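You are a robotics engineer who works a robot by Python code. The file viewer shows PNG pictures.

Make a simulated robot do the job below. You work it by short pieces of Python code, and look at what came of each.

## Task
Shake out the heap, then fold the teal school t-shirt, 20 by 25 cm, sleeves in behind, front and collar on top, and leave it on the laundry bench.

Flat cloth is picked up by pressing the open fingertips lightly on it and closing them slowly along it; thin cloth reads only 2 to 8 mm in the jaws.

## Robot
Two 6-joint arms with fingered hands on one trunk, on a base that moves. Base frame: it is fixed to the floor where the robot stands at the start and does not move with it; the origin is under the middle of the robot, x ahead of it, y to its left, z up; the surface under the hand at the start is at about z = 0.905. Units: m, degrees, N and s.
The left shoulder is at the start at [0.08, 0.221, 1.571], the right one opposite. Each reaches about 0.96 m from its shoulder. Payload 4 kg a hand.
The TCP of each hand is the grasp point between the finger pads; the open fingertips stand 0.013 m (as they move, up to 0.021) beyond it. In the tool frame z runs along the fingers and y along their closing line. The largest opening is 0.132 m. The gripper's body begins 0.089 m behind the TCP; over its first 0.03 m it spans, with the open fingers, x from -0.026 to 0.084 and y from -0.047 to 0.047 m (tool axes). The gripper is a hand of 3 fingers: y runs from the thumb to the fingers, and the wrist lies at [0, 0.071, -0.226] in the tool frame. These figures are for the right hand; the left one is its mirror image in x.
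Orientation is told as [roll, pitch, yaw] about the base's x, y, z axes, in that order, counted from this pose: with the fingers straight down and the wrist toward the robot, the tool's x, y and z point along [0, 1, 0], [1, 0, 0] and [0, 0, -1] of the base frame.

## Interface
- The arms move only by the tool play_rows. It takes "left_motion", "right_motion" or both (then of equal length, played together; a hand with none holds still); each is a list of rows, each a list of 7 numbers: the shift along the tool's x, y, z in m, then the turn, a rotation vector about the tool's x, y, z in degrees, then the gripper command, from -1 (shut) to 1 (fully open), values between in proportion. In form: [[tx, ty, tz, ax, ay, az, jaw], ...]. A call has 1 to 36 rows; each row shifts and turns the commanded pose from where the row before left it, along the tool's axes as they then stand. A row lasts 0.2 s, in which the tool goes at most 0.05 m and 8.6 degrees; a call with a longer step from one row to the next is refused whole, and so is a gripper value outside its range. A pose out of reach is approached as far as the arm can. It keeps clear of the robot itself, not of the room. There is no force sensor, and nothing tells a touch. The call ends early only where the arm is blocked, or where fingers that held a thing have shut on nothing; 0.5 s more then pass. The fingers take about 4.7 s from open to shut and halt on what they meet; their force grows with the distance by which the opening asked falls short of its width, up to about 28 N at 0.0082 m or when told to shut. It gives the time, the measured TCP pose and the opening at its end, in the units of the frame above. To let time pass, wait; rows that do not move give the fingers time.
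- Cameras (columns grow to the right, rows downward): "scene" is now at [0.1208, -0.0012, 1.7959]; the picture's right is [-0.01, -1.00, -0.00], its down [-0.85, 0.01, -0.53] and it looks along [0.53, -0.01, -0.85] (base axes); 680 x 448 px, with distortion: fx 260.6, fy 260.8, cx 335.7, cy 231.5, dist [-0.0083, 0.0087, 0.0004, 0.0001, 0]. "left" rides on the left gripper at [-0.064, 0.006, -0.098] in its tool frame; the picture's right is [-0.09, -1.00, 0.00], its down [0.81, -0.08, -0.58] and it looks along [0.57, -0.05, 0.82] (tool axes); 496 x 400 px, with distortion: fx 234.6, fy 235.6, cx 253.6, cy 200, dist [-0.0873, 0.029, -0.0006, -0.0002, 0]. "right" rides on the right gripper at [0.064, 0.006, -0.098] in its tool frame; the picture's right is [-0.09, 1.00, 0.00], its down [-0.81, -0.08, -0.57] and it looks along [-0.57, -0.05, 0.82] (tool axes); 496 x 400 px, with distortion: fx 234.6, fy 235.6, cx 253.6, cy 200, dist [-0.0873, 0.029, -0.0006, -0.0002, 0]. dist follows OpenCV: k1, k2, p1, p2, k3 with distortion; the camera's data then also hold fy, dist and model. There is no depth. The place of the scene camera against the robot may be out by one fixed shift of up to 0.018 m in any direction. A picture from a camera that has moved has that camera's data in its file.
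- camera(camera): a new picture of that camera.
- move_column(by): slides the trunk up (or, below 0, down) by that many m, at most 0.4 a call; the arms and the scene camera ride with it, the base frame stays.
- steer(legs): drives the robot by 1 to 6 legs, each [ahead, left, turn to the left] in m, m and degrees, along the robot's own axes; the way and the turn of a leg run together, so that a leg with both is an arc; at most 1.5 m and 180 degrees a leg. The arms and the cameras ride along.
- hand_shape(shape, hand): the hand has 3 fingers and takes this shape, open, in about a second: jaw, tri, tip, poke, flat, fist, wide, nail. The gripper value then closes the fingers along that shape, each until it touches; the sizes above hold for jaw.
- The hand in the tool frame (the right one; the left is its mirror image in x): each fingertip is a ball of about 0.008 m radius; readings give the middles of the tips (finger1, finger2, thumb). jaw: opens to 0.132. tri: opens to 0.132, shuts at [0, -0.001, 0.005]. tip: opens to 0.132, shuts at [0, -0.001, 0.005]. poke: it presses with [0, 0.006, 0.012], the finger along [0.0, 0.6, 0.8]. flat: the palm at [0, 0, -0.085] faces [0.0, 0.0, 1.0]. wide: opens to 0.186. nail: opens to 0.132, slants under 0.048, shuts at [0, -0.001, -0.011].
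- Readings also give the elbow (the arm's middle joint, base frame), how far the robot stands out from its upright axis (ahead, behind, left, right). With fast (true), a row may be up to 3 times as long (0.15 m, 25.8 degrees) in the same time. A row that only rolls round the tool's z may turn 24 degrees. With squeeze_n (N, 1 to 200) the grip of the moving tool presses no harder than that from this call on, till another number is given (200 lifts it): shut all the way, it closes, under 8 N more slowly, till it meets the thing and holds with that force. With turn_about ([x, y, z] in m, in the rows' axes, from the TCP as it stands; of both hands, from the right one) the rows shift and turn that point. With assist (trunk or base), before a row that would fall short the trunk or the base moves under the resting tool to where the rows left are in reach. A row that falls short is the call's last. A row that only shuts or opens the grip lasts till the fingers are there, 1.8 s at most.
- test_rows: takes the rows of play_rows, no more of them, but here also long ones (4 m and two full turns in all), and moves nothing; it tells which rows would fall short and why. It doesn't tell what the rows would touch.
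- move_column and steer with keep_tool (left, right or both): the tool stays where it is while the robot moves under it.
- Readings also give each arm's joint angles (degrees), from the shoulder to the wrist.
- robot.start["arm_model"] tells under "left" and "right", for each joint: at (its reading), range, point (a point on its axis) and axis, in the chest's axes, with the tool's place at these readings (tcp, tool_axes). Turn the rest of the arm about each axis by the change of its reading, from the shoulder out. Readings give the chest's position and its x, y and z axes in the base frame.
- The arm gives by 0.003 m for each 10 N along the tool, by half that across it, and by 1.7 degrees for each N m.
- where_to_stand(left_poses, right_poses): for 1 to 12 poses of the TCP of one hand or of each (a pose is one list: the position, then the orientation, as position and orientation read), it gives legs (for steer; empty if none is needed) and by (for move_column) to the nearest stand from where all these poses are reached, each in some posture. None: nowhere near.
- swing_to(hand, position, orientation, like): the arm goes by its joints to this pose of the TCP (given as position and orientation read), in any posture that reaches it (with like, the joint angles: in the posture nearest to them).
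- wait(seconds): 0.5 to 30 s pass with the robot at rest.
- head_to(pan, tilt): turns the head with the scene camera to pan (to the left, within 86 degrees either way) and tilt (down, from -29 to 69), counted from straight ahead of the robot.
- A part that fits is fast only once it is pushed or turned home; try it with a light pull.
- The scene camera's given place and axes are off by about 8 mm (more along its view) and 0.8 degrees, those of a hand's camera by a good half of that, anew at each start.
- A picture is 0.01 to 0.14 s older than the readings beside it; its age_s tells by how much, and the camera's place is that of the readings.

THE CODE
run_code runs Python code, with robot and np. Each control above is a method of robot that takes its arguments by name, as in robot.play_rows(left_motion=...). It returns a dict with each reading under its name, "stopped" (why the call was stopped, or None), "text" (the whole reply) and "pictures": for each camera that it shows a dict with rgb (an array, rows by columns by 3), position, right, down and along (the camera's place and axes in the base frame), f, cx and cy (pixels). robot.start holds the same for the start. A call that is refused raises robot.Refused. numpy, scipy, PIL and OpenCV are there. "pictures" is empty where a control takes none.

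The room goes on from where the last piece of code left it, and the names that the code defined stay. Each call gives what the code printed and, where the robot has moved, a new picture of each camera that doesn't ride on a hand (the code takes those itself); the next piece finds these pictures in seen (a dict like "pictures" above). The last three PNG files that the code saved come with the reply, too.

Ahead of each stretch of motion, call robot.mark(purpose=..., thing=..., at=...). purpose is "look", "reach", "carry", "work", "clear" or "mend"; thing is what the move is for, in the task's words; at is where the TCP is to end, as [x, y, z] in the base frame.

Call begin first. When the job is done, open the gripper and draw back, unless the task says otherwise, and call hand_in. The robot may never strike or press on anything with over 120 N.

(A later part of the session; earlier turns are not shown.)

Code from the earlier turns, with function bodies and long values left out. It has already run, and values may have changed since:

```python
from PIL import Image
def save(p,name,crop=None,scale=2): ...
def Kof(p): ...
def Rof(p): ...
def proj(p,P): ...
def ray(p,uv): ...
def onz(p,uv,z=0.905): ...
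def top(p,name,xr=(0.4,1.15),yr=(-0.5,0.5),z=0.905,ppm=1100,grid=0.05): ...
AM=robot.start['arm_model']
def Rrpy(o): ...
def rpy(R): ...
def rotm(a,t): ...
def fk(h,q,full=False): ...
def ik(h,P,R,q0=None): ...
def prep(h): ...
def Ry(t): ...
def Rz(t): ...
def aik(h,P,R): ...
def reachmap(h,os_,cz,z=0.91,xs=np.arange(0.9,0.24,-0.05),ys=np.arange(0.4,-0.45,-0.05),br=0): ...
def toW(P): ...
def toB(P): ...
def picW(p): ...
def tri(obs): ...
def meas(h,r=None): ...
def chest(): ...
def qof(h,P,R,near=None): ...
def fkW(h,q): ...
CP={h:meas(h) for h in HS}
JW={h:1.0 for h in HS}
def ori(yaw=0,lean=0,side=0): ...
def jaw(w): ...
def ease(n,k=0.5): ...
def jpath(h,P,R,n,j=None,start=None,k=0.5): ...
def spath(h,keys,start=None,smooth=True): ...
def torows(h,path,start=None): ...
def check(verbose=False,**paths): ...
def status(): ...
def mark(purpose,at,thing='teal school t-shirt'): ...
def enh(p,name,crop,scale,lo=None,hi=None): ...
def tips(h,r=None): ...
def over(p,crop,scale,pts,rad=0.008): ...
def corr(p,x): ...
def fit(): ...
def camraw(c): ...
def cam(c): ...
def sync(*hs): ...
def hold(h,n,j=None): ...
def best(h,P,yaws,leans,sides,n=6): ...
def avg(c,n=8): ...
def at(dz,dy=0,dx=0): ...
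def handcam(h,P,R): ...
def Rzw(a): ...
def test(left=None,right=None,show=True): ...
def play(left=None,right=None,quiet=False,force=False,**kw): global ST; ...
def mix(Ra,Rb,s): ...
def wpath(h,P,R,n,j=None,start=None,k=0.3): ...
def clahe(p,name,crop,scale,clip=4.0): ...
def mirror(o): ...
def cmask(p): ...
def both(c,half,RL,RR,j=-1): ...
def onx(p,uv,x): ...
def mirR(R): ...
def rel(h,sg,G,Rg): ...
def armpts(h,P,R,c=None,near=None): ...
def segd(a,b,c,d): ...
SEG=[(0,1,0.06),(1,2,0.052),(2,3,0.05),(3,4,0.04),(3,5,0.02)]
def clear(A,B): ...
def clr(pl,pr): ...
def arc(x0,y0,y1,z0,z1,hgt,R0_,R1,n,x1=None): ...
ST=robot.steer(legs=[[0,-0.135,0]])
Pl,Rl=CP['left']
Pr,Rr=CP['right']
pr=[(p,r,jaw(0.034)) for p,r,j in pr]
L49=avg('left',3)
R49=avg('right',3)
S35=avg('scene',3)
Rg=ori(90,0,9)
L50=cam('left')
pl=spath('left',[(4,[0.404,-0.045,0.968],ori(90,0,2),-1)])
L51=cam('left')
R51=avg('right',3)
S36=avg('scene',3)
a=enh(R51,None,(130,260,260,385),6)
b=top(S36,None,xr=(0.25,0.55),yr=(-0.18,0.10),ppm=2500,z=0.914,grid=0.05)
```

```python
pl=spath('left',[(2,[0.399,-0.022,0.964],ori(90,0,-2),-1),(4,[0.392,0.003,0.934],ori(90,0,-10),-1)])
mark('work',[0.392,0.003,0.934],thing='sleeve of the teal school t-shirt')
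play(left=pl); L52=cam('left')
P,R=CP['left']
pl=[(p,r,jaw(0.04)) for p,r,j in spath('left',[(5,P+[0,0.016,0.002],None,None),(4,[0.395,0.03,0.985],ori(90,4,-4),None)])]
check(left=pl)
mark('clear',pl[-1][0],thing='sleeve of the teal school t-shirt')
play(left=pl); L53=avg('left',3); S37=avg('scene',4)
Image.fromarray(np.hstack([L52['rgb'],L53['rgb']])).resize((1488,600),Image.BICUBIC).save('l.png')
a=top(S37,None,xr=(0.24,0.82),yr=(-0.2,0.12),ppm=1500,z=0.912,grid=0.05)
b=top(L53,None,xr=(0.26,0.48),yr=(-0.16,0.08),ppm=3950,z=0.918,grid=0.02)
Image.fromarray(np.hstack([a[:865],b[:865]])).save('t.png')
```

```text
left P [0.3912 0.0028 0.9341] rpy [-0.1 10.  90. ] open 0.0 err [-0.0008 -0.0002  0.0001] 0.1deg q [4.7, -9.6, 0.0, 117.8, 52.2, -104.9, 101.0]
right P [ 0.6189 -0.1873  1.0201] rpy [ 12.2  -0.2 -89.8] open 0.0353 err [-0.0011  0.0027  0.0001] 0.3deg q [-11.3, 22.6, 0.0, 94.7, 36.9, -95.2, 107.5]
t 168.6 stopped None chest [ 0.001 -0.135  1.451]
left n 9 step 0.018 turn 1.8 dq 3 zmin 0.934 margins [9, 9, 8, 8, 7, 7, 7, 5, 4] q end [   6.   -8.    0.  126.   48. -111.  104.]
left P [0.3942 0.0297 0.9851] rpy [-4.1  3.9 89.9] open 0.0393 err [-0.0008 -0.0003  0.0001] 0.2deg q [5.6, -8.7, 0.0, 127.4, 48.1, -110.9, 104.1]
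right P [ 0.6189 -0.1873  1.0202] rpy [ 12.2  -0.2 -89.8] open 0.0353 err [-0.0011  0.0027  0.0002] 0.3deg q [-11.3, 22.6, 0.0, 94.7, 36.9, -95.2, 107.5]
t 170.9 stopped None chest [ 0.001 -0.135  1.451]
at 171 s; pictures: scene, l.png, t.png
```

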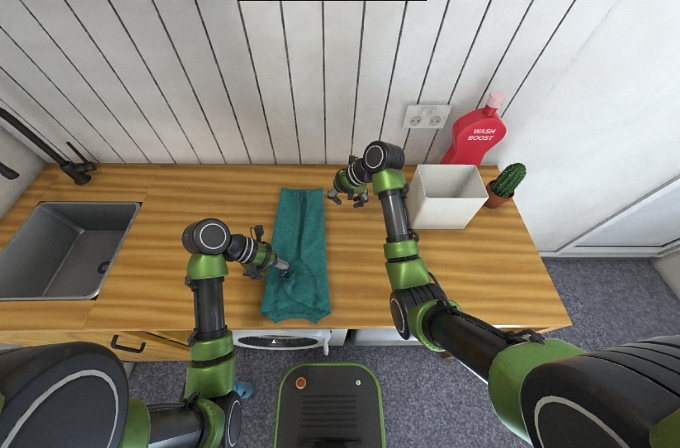

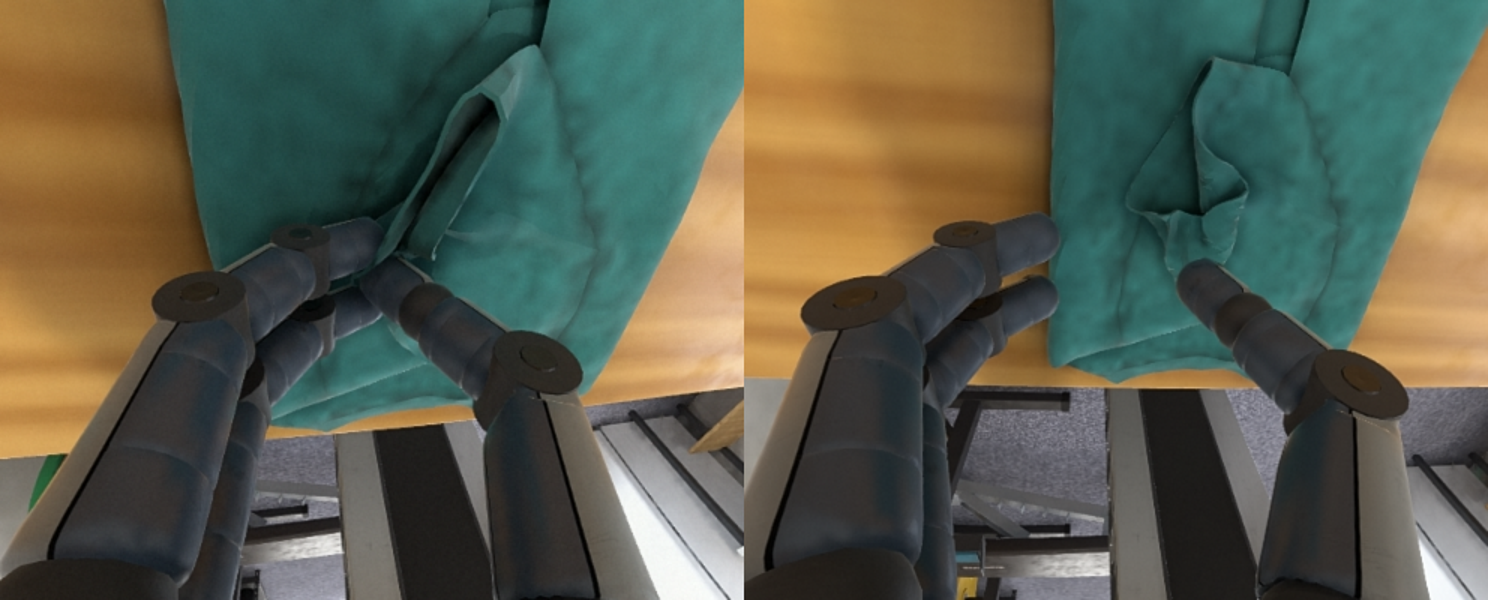

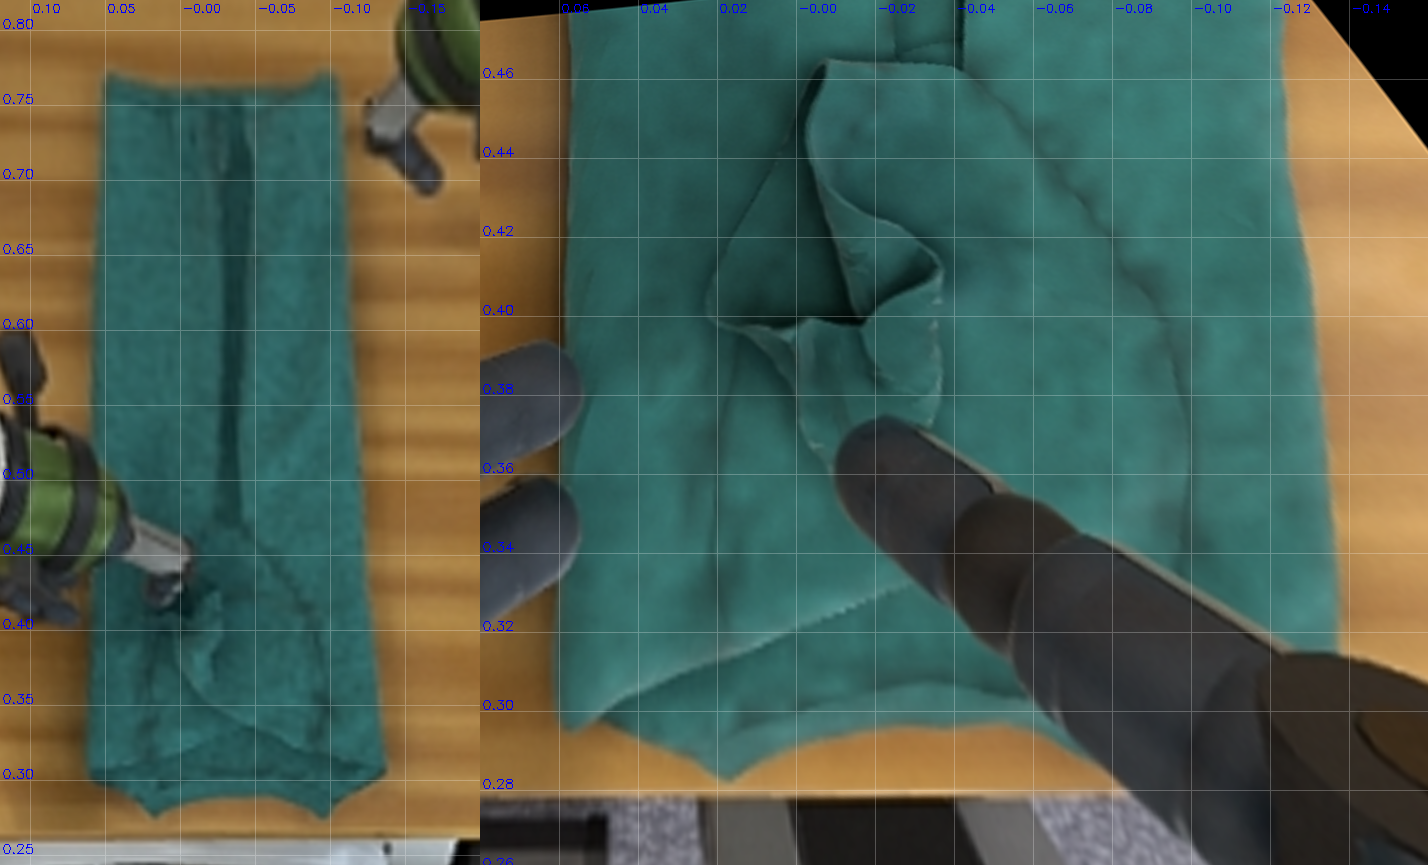

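```python
import inspect
print(status())
```

```text
left P [0.3942 0.0297 0.9851] rpy [-4.1  3.9 89.9] open 0.0393 err [-0.0008 -0.0003  0.0001] 0.2deg q [5.6, -8.7, 0.0, 127.4, 48.1, -110.9, 104.1]
right P [ 0.6189 -0.1873  1.0202] rpy [ 12.2  -0.2 -89.8] open 0.0353 err [-0.0011  0.0027  0.0002] 0.3deg q [-11.3, 22.6, 0.0, 94.7, 36.9, -95.2, 107.5]
t 170.9 stopped None chest [ 0.001 -0.135  1.451]
None
at 171 s; pictures: none, as the robot has not moved
```

```python
ps=avg('scene',10); pl=avg('left',6); pr=avg('right',6)
a=top(ps,None,xr=(0.24,0.84),yr=(-0.25,0.2),z=0.91,ppm=1600)
Image.fromarray(np.clip(a.astype(float)*1.3,0,255).astype(np.uint8)).save('a.png')
enh(pl,'b.png',(0,0,496,400),2); enh(pr,'c.png',(0,0,496,400),2)
```

```text
at 171 s; pictures: a.png, b.png, c.png
```

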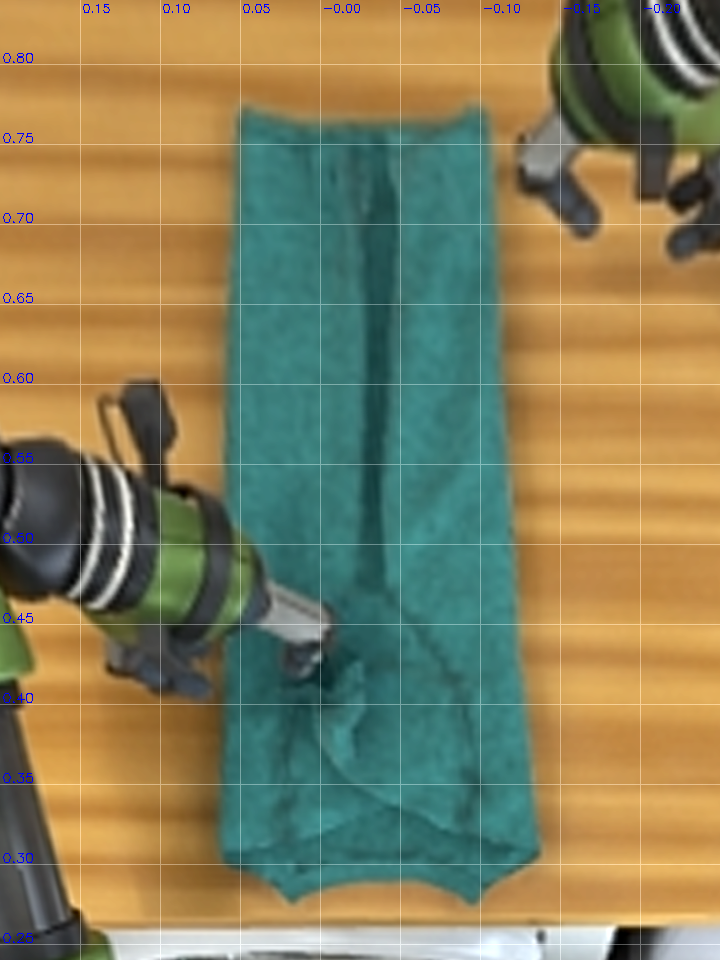

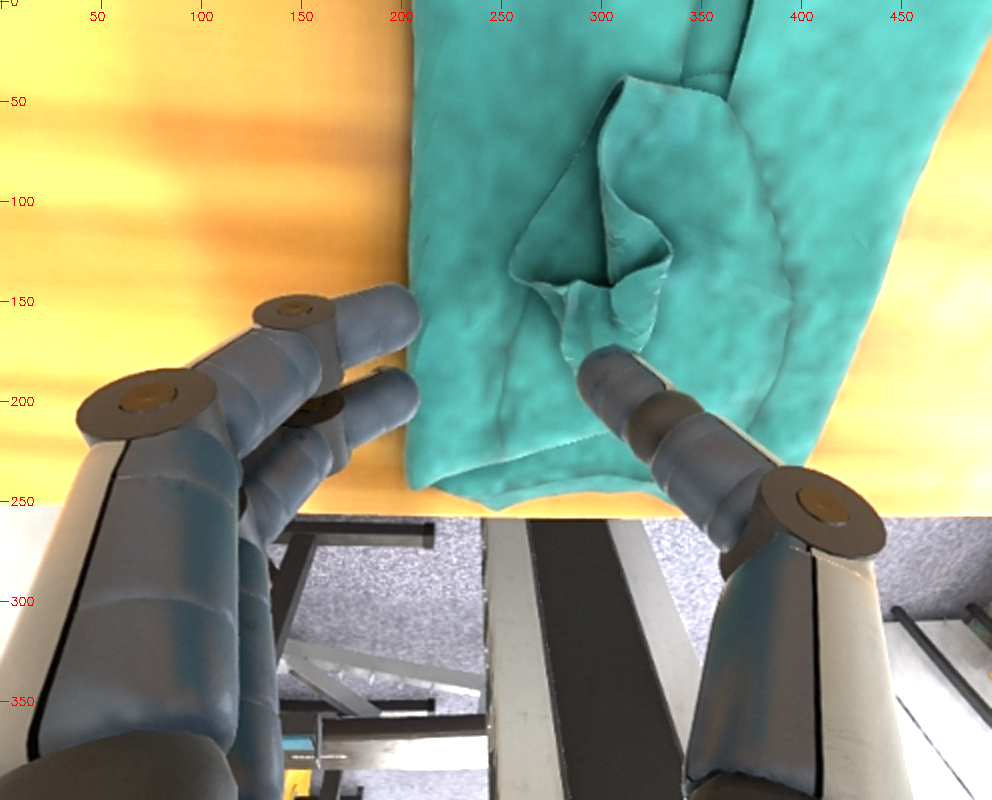

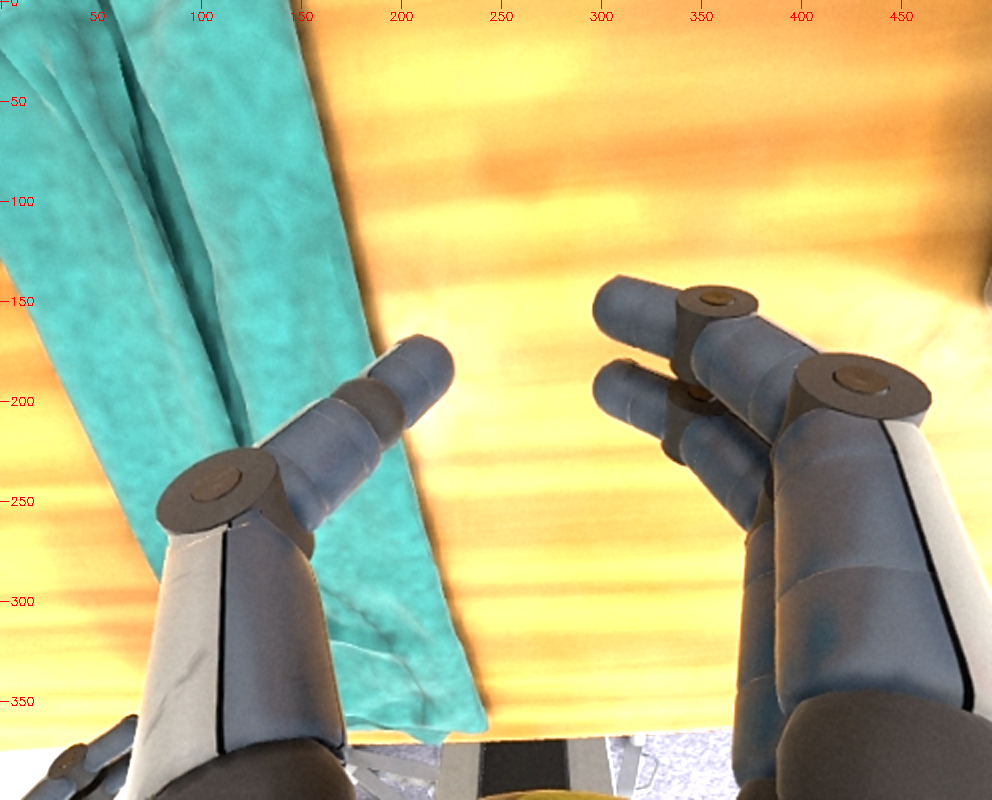

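```python
a=top(pr,None,xr=(0.26,0.80),yr=(-0.18,0.10),z=0.912,ppm=1800)
b=top(pl,None,xr=(0.26,0.80),yr=(-0.18,0.10),z=0.912,ppm=1800)
Image.fromarray(np.hstack([b,a])).save('a.png')
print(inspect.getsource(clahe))
enh(ps,'b.png',(230,150,430,400),4)
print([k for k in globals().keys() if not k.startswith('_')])
```

```text
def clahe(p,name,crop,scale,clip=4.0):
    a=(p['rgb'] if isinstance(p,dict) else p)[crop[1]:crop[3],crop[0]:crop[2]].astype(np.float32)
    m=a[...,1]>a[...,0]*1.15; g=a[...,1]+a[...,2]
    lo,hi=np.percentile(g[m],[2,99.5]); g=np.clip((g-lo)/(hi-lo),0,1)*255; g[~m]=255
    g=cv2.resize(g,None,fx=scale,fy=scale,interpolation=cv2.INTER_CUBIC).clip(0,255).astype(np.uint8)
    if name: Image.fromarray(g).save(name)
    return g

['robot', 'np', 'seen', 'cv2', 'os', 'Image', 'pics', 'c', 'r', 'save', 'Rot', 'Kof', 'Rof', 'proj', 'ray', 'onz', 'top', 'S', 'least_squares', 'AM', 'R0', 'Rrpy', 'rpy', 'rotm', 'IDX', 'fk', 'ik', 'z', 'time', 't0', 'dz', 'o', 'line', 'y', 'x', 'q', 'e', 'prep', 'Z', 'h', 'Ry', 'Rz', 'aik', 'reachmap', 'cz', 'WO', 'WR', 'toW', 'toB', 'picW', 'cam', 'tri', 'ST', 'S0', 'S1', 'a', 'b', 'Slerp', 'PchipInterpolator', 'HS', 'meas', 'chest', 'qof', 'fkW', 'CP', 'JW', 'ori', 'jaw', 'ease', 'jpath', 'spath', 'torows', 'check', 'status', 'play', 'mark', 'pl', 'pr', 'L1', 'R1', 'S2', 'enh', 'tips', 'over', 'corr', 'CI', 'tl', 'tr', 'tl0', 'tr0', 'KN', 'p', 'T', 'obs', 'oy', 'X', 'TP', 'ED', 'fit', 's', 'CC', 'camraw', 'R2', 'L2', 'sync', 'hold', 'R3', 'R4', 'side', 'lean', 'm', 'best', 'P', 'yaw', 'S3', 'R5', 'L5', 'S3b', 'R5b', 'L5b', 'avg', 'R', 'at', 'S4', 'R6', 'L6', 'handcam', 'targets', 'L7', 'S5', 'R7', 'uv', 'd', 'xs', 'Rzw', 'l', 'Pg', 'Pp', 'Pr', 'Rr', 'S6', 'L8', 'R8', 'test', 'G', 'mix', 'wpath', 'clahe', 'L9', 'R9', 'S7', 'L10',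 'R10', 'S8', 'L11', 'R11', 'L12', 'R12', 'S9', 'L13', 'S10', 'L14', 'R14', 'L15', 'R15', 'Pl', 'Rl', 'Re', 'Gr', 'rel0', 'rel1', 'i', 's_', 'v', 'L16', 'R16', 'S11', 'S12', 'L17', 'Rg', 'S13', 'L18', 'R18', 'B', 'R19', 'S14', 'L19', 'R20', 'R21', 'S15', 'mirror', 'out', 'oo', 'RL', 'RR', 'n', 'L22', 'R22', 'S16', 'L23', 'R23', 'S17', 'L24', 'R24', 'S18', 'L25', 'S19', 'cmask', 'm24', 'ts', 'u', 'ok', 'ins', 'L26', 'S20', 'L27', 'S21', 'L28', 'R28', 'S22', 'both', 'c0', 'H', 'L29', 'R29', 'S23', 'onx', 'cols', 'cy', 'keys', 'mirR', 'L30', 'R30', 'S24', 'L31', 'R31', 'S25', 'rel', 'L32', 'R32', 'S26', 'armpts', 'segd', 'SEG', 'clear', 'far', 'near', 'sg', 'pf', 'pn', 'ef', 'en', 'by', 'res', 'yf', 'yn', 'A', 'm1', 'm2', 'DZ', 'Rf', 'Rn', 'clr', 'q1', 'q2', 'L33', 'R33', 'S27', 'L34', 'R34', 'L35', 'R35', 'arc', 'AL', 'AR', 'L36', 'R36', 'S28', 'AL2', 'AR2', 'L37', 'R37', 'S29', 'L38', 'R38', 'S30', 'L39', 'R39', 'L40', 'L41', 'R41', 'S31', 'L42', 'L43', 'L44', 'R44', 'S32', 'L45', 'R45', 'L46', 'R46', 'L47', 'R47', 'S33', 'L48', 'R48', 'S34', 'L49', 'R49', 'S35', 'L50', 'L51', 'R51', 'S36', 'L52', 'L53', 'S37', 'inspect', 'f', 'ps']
at 171 s; pictures: a.png, b.png
```

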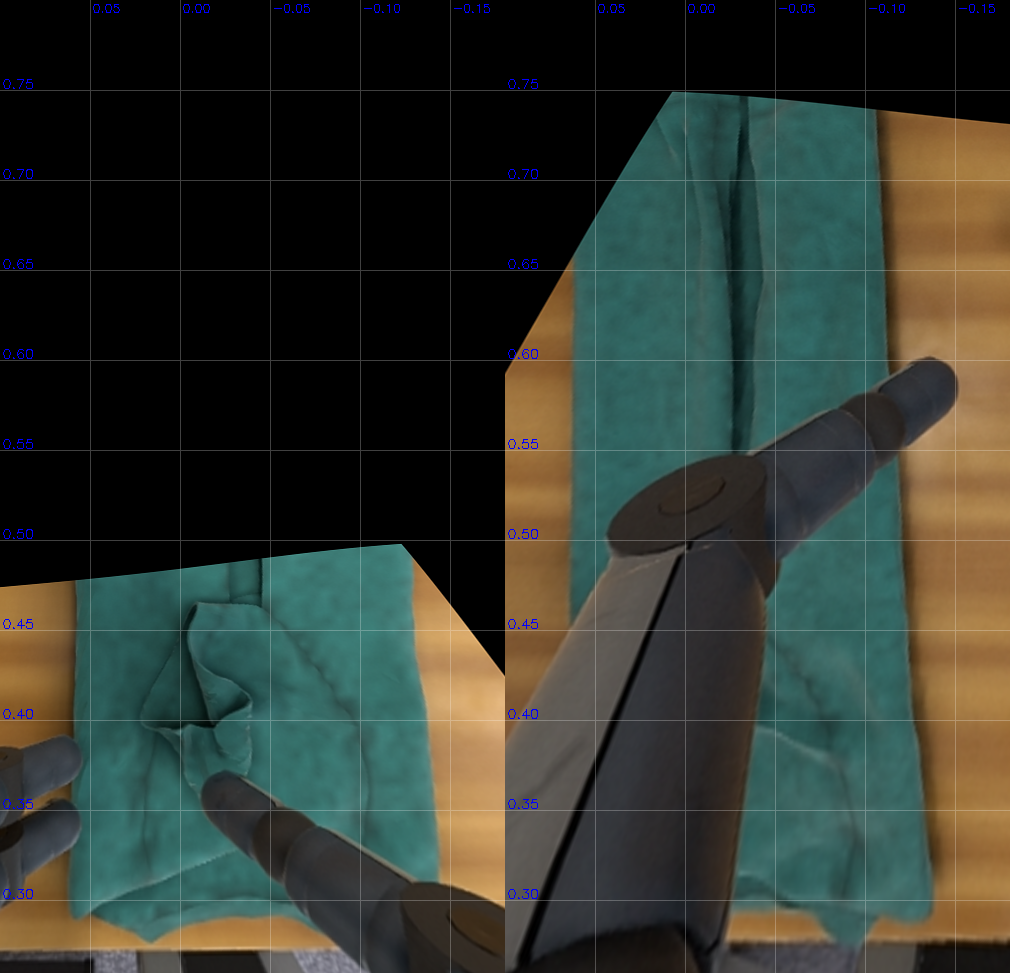

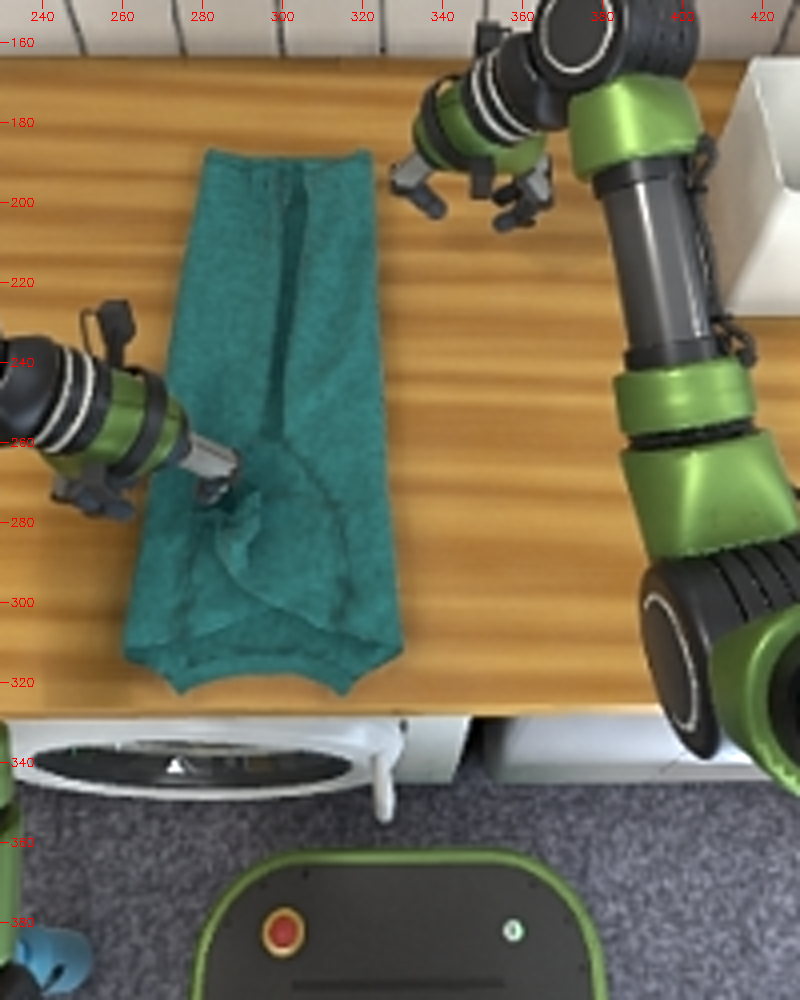

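```python
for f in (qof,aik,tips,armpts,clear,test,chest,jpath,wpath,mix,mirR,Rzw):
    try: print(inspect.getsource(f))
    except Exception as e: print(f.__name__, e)
print(SEG)
for k,v in AM['right'].items(): print(k,v)
print(tips('right'),tips('left'))
print(ST['text'])
```

```text
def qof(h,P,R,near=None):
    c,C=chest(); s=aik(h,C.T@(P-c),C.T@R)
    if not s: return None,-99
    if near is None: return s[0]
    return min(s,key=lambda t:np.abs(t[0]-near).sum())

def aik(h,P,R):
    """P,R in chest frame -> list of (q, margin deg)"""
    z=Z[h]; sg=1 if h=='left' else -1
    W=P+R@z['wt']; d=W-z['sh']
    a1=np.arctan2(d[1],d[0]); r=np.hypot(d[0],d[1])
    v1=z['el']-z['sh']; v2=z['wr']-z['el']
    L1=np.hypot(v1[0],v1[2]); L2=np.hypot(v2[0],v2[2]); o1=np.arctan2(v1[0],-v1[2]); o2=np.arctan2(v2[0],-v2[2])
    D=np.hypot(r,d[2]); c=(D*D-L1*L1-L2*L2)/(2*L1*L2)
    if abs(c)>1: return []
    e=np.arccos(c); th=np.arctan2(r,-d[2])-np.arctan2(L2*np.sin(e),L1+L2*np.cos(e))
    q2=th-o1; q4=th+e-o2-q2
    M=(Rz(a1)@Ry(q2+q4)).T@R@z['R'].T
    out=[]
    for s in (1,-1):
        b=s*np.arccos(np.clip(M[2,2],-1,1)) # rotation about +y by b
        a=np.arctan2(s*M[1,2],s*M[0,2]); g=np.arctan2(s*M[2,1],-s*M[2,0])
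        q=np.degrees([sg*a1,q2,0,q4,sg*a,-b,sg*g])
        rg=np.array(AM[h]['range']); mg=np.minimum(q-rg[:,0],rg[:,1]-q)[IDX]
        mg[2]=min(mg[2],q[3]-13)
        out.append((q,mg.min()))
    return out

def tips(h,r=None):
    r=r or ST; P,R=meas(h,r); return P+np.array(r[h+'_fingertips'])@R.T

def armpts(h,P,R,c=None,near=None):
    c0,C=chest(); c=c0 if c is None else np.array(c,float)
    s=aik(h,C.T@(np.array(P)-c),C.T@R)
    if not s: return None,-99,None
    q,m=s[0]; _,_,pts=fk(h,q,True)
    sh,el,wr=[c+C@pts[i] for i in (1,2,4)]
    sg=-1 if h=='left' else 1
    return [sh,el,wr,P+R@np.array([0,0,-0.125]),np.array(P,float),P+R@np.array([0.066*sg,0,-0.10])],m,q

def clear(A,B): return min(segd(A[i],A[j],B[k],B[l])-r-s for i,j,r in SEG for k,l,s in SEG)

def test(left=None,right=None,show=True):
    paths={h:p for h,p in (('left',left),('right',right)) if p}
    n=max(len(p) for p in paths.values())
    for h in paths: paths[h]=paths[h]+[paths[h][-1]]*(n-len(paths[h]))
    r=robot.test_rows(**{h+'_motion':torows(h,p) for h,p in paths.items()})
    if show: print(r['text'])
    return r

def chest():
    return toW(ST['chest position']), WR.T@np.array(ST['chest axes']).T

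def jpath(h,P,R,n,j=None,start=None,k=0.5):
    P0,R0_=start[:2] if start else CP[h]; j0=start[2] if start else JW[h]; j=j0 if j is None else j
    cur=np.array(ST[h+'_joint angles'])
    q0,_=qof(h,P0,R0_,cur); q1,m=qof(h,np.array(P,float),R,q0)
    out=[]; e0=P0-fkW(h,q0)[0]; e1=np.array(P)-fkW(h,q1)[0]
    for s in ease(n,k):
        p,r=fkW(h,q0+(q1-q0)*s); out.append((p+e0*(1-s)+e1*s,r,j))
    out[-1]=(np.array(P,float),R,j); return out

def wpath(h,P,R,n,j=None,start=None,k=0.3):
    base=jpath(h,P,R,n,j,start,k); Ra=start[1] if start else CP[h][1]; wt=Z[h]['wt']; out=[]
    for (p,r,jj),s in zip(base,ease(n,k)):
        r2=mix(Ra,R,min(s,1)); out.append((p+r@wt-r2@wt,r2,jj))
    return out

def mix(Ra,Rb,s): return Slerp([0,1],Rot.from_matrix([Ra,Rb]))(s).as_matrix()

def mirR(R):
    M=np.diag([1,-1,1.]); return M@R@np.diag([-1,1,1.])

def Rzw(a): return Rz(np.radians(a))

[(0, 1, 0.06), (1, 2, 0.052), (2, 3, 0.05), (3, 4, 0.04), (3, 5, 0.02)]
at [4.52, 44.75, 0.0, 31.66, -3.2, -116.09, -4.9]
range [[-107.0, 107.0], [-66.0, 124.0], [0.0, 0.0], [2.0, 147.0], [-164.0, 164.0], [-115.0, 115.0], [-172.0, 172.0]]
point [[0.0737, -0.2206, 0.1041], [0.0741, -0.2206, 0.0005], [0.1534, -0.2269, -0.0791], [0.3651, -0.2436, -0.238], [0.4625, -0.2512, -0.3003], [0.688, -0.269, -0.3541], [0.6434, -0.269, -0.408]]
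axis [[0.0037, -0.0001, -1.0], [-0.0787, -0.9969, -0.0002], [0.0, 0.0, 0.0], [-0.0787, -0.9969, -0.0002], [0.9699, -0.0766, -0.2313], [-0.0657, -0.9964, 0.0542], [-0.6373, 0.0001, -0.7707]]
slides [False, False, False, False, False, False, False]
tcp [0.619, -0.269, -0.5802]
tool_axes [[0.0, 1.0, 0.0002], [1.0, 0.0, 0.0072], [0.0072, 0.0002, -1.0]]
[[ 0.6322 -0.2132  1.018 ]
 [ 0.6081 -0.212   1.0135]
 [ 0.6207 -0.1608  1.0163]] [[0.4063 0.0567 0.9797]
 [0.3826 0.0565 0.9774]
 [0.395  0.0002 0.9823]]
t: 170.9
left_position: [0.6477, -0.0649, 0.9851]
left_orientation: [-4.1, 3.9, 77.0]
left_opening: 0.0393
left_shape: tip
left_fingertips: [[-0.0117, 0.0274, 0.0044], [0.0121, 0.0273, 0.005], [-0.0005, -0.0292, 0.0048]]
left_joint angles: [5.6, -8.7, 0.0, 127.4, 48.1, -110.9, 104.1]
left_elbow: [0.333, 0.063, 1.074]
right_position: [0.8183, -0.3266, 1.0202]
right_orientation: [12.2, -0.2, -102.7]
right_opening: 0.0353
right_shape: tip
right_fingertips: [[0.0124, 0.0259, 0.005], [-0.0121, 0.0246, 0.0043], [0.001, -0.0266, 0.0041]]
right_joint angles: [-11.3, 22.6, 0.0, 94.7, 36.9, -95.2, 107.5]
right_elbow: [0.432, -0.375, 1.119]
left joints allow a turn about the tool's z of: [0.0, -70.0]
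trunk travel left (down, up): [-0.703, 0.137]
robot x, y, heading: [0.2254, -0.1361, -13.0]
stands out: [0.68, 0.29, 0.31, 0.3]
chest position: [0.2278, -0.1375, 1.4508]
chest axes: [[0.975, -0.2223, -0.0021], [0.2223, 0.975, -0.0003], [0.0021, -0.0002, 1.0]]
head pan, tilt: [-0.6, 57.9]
at 171 s; pictures: none, as the robot has not moved
```

```python
def mq(h,P,R,c):
    s=aik(h,np.array(P)-np.array(c),R)
    if not s: return -99,None
    q,m=s[0]; return m,q
for by in (-0.135,-0.04):
  for cz in (1.35,1.45,1.55):
    print('base y',by,'chest',cz)
    for yaw in (180,160,140):
        for lean in (-20,0,20,35):
            row=[]
            for x,z in ((0.30,0.92),(0.35,1.05),(0.45,1.12),(0.55,1.05),(0.62,0.94),(0.70,0.94),(0.78,0.94)):
                ml,ql=mq('left',(x,0.04,z),ori(yaw,lean),(0.001,by,cz)); mr,qr=mq('right',(x,-0.115,z),ori(-yaw,lean),(0.001,by,cz))
                row.append('%4d/%4d'%(ml,mr))
            print('  yaw',yaw,'lean',lean,' '.join(row))
```

```text
base y -0.135 chest 1.35
  yaw 180 lean -20    1/   2  -20/ -16  -23/ -17   -3/   1   -3/  13   -4/  13  -99/ -99
  yaw 180 lean 0   -3/  13   -9/  -3  -10/  -5   -4/  12   -3/  15   -3/  15   -3/  16
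  yaw 180 lean 20   -3/  12  -16/   3   -6/   9   -3/  15   -1/  22   -2/  21   -2/  22
  yaw 180 lean 35    2/  17  -15/   3  -11/   6    0/  22    2/  34    1/  33    1/  36
  yaw 160 lean -20    0/   9  -19/ -12  -22/ -14   -3/   0    3/  -3    6/  -7  -99/ -99
  yaw 160 lean 0   -3/  10   -9/   0  -10/  -3    2/  -2    6/  -4    8/  -6   11/  -6
  yaw 160 lean 20   -3/  10  -17/   0   -6/  -5    6/  -4   11/  -2   12/  -5   15/  -7
  yaw 160 lean 35    1/  14  -16/   0  -11/  -3    9/  -1   17/   4   18/   0   22/  -1
  yaw 140 lean -20    3/   0  -19/  -8  -21/ -12   -5/  -4   14/   5   24/  12  -99/ -99
  yaw 140 lean 0   -2/   0   -7/  -7  -11/  -4    6/   1   25/   8   28/  12   33/  19
  yaw 140 lean 20   -3/   7  -16/  -5   -4/   4   15/   7   34/  11   36/  16   40/  21
  yaw 140 lean 35    0/  11  -16/  -6  -10/   2   10/   9   32/  13   46/  19   51/  25
base y -0.135 chest 1.45
  yaw 180 lean -20    2/  19    0/   0   -7/  -4   -3/  13   -3/  15   -3/ -99  -99/ -99
  yaw 180 lean 0   10/  25    0/  13   -2/   8   -2/  16   -2/  20   -2/  20   -2/ -99
  yaw 180 lean 20   13/  27   -4/  12    0/  15    0/  23    1/  32    0/  31    0/  32
  yaw 180 lean 35   15/  25    0/  14   -1/  14    4/  32   10/  52    8/  53   10/  38
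  yaw 160 lean -20    2/  16   -1/   5   -7/   0    1/   0    6/  -4   10/ -99  -99/ -99
  yaw 160 lean 0    5/  23    0/  11    1/   1    5/  -1    9/  -3   11/  -6   16/ -99
  yaw 160 lean 20    1/  24   -4/   9    0/   2    9/   0   15/   2   17/  -1   21/  -2
  yaw 160 lean 35   13/  27   -1/  11   -2/   9   15/   8   26/  18   29/  14   37/  18
  yaw 140 lean -20   20/  -4   -2/  -3   -9/  -6    7/   0   26/  10   20/ -99  -99/ -99
  yaw 140 lean 0   12/   1    0/  -6    4/  -2   20/   4   31/  11   35/  17   18/ -99
  yaw 140 lean 20   12/  20   -4/  -3    0/   1   22/   7   42/  13   45/  19   47/  28
  yaw 140 lean 35   13/  27   -2/   8   -1/   0   20/   7   45/  11   60/  21   54/  35
base y -0.135 chest 1.55
  yaw 180 lean -20    3/  35    0/  16   -2/  10   -2/  17   -2/  17  -99/ -99  -99/ -99
  yaw 180 lean 0   15/  41    4/  25   -1/  22   -1/  22    0/  27   -1/  12  -99/ -99
  yaw 180 lean 20   23/  35   11/  25    3/  24    2/  34    5/  48    5/  35   12/ -99
  yaw 180 lean 35   22/  25   16/  29   11/  25   13/  46   44/  55   53/  36   24/ -99
  yaw 160 lean -20    6/  16    2/  11    0/   4    5/  -1   10/  -7  -99/ -99  -99/ -99
  yaw 160 lean 0    9/  33    6/  16    4/   4    8/   0   14/  -2   17/  -5  -99/ -99
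  yaw 160 lean 20    2/  38    9/  22    9/  10   14/   6   23/  12   27/   9   23/ -99
  yaw 160 lean 35   20/  27    2/  26   11/  23   23/  23   57/  54   53/  40   28/ -99
  yaw 140 lean -20   29/  -7   14/  -7    5/  -4   20/   4   33/  15  -99/ -99  -99/ -99
  yaw 140 lean 0   29/   3   13/  -6   18/   0   29/   7   39/  16   33/  13  -99/ -99
  yaw 140 lean 20   24/  34   10/   4   11/  -1   34/   7   55/  16   50/  27   17/ -99
  yaw 140 lean 35   20/  31   14/  24   11/  -7   33/   2   64/   7   53/  40   26/ -99
base y -0.04 chest 1.35
  yaw 180 lean -20    4/   4  -19/ -19  -21/ -21   -1/  -1    4/   5    4/   4  -99/ -99
  yaw 180 lean 0    2/   2   -3/  -3   -8/  -8    3/   4    6/   6    5/   6    5/   6
  yaw 180 lean 20    2/   2   -9/  -8    0/   0    6/   6   10/  11    9/  10    9/  10
  yaw 180 lean 35    7/   7   -8/  -8   -4/  -4   12/  12   20/  21   18/  19   19/  19
  yaw 160 lean -20    2/   2  -16/ -16  -19/ -19   -6/  -6   -4/  -4   -1/  -1  -99/ -99
  yaw 160 lean 0    1/   1   -4/  -4   -8/  -7   -5/  -5   -2/  -3    0/   0    2/   2
  yaw 160 lean 20    0/   0  -11/ -11   -3/  -4   -2/  -3   -1/  -1    1/   0    3/   3
  yaw 160 lean 35    5/   5  -11/ -10   -6/  -6   -2/  -3   -2/  -3    1/   0    4/   4
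  yaw 140 lean -20   -1/  -2  -14/ -14  -17/ -17    0/   0   12/  11   18/  17  -99/ -99
  yaw 140 lean 0    0/   0   -4/  -4   -8/  -8    8/   8   16/  16   20/  20   26/  26
  yaw 140 lean 20   -6/  -4  -12/ -12   -1/  -1   15/  15   23/  22   26/  26   31/  30
  yaw 140 lean 35    3/   3  -12/ -12   -7/  -7   12/  12   29/  28   33/  33   39/  38
base y -0.04 chest 1.45
  yaw 180 lean -20   21/  21    0/   0   -6/  -6    5/   6    6/   6    5/   6  -99/ -99
  yaw 180 lean 0   16/  16    4/   4    6/   7    7/   7    9/   9    8/   8    9/  10
  yaw 180 lean 20   18/  18    1/   1    4/   5   12/  13   18/  18   16/  17   17/  18
  yaw 180 lean 35   24/  24    4/   5    3/   4   23/  24   37/  38   35/  36   41/  42
  yaw 160 lean -20    0/   1    0/   0   -4/  -4   -7/  -7   -2/  -2    1/   1  -99/ -99
  yaw 160 lean 0    9/  10   -1/   0   -7/  -7   -4/  -5   -1/  -1    1/   0    5/   5
  yaw 160 lean 20   16/  16    0/   0   -7/  -7   -4/  -4   -1/  -2    1/   1    5/   4
  yaw 160 lean 35   22/  22    2/   3   -3/  -2   -7/  -7   -7/  -7    0/  -1    6/   4
  yaw 140 lean -20    4/   3   -1/  -2   -4/  -4    7/   7   17/  17   13/  12  -99/ -99
  yaw 140 lean 0    3/   2    3/   3    5/   5   13/  12   21/  21   26/  25   11/  10
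  yaw 140 lean 20    1/   2   -1/   0    3/   3   19/  19   28/  27   33/  32   40/  39
  yaw 140 lean 35   20/  20   -6/  -5    1/   1   22/  22   37/  36   44/  43   51/  51
base y -0.04 chest 1.55
  yaw 180 lean -20   24/  24   15/  16    8/   9    7/   7    7/   8  -99/ -99  -99/ -99
  yaw 180 lean 0   33/  33   16/  16   11/  12   10/  11   13/  14   13/  14  -99/ -99
  yaw 180 lean 20   33/  34   15/  16   15/  15   20/  21   30/  31   30/  31   11/  10
  yaw 180 lean 35   31/  31   20/  21   16/  16   38/  38   65/  65   48/  48   18/  17
  yaw 160 lean -20    0/   0   -2/  -1   -5/  -5   -4/  -5    0/   0  -99/ -99  -99/ -99
  yaw 160 lean 0   14/  15    1/   1   -7/  -6   -4/  -4    0/   0    4/   3  -99/ -99
  yaw 160 lean 20   31/  31   14/  14   -4/  -3   -5/  -6   -2/  -4    3/   1   14/  13
  yaw 160 lean 35   30/  31   18/  19    7/   9   -1/   0   13/  16    2/  10  -10/ -14
  yaw 140 lean -20    9/   8    4/   4    4/   4   13/  13   25/  25  -99/ -99  -99/ -99
  yaw 140 lean 0    6/   5    8/   7   10/  10   18/  17   28/  27   30/  29  -99/ -99
  yaw 140 lean 20   13/  15    2/   0   13/  13   24/  23   37/  36   45/  44    9/   8
  yaw 140 lean 35   28/  28    9/  11   13/  13   31/  29   59/  58   50/  50   21/  21
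at 171 s; pictures: none, as the robot has not moved
```

```python
def tcp_for(tip,R,w=0.035):
    return np.array(tip,float)-R@np.array([0,w/2+0.008,0.005])
Rr=ori(-90,0,17); Rl=ori(90,0,-15)
Pr0=tcp_for((0.590,-0.064,0.916),Rr); Pr1=tcp_for((0.590,-0.108,0.916),Rr)
Pl0=tcp_for((0.515,0.036,0.915),Rl,0.039)
print(Pr0,Pr1,Pl0)
up=np.array([0,0,1.])
pL=spath('left',[(5,Pl0+0.03*up+[-0.012,0,0],Rl,None),(2,Pl0+0.004*up,None,None),(1,Pl0,None,None)])
pR=spath('right',[(5,Pr0+0.03*up+[0,-0.012,0],Rr,None),(2,Pr0+0.004*up,None,None),(1,Pr0,None,None)])
check(left=pL,right=pR); clr(pL,pR); t=test(left=pL,right=pR)
```

```text
[ 0.59   -0.0411  0.9282] [ 0.59   -0.0851  0.9282] [0.515  0.0107 0.9269]
left n 8 step 0.031 turn 2.3 dq 7 zmin 0.927 margins [5, 6, 7, 8, 9, 10, 12, 12] q end [   7.   10.    0.   93.   57. -103.   97.]
right n 8 step 0.043 turn 4.2 dq 5 zmin 0.928 margins [23, 26, 29, 32, 34, 36, 38, 38] q end [-19.  26.   0.  68.  55. -76. 105.]
clear [0.153, 0.113, 0.079, 0.047, 0.028, 0.016, 0.011, 0.011]
every row is in reach
left fingertips at the last pose, as now bent (base frame): [[0.778, -0.089, 0.915], [0.755, -0.082, 0.915], [0.754, -0.138, 0.931]]
right fingertips at the last pose, as now bent (base frame): [[0.829, -0.201, 0.915], [0.806, -0.195, 0.915], [0.829, -0.15, 0.931]]
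at 171 s; pictures: scene
```

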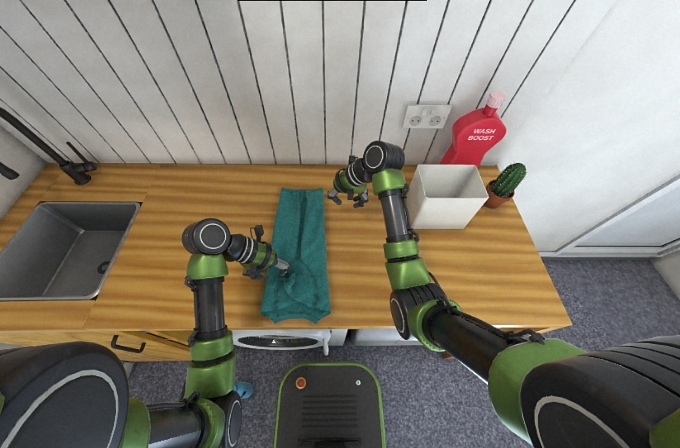

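```python
mark('reach',Pr0,thing='right side fold of the teal school t-shirt')
play(left=pL,right=pR)
R54=cam('right'); L54=cam('left')
print(tips('right'),tips('left'))
mark('work',Pr1,thing='right side fold of the teal school t-shirt')
w=[(Pr0+(Pr1-Pr0)*s,Rr,JW['right']) for s in (0.12,0.34,0.58,0.80,0.94,1.0)]
play(right=w)
S38=avg('scene',8); R55=avg('right',4); L55=avg('left',4)
print(tips('right'),tips('left'))
a=top(S38,None,xr=(0.24,0.84),yr=(-0.25,0.2),z=0.91,ppm=1600)
Image.fromarray(np.clip(a.astype(float)*1.3,0,255).astype(np.uint8)).save('a.png')
Image.fromarray(np.hstack([top(p,None,xr=(0.26,0.80),yr=(-0.18,0.10),z=0.912,ppm=1800) for p in (L55,R55)])).save('b.png')
Image.fromarray(np.hstack([R54['rgb'],R55['rgb']])).save('c.png')
```

```text
left P [0.5144 0.0106 0.9284] rpy [ 0.  14.7 90.1] open 0.0395 err [-0.0006 -0.0001  0.0015] 0.3deg q [6.6, 9.0, 0.0, 94.5, 56.4, -103.0, 97.4]
right P [ 0.5896 -0.039   0.93  ] rpy [  0.3  16.7 -89.9] open 0.0347 err [-0.0004  0.0021  0.0018] 0.4deg q [-19.9, 25.7, 0.0, 70.1, 53.7, -76.7, 105.9]
t 173.0 stopped None chest [ 0.    -0.135  1.451]
[[ 0.602  -0.0613  0.9185]
 [ 0.5778 -0.0606  0.9181]
 [ 0.5906 -0.0123  0.9337]] [[ 0.5261  0.036   0.9172]
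 [ 0.502   0.0349  0.9173]
 [ 0.515  -0.0189  0.9312]]
left P [0.5145 0.0108 0.9288] rpy [ 0.  14.8 90. ] open 0.0395 err [-0.0005  0.0001  0.0019] 0.2deg q [6.6, 9.0, 0.0, 94.6, 56.4, -103.1, 97.4]
right P [ 0.5892 -0.0814  0.9299] rpy [  0.2  16.9 -89.8] open 0.034 err [-0.0008  0.0037  0.0017] 0.3deg q [-15.4, 23.4, 0.0, 73.7, 54.8, -81.1, 104.2]
t 174.9 stopped None chest [ 0.001 -0.135  1.451]
[[ 0.6014 -0.1024  0.917 ]
 [ 0.5768 -0.1047  0.9174]
 [ 0.5902 -0.0548  0.9337]] [[ 0.5262  0.0362  0.9175]
 [ 0.5021  0.0351  0.9176]
 [ 0.515  -0.0186  0.9316]]
at 175 s; pictures: scene, a.png, b.png, c.png
```

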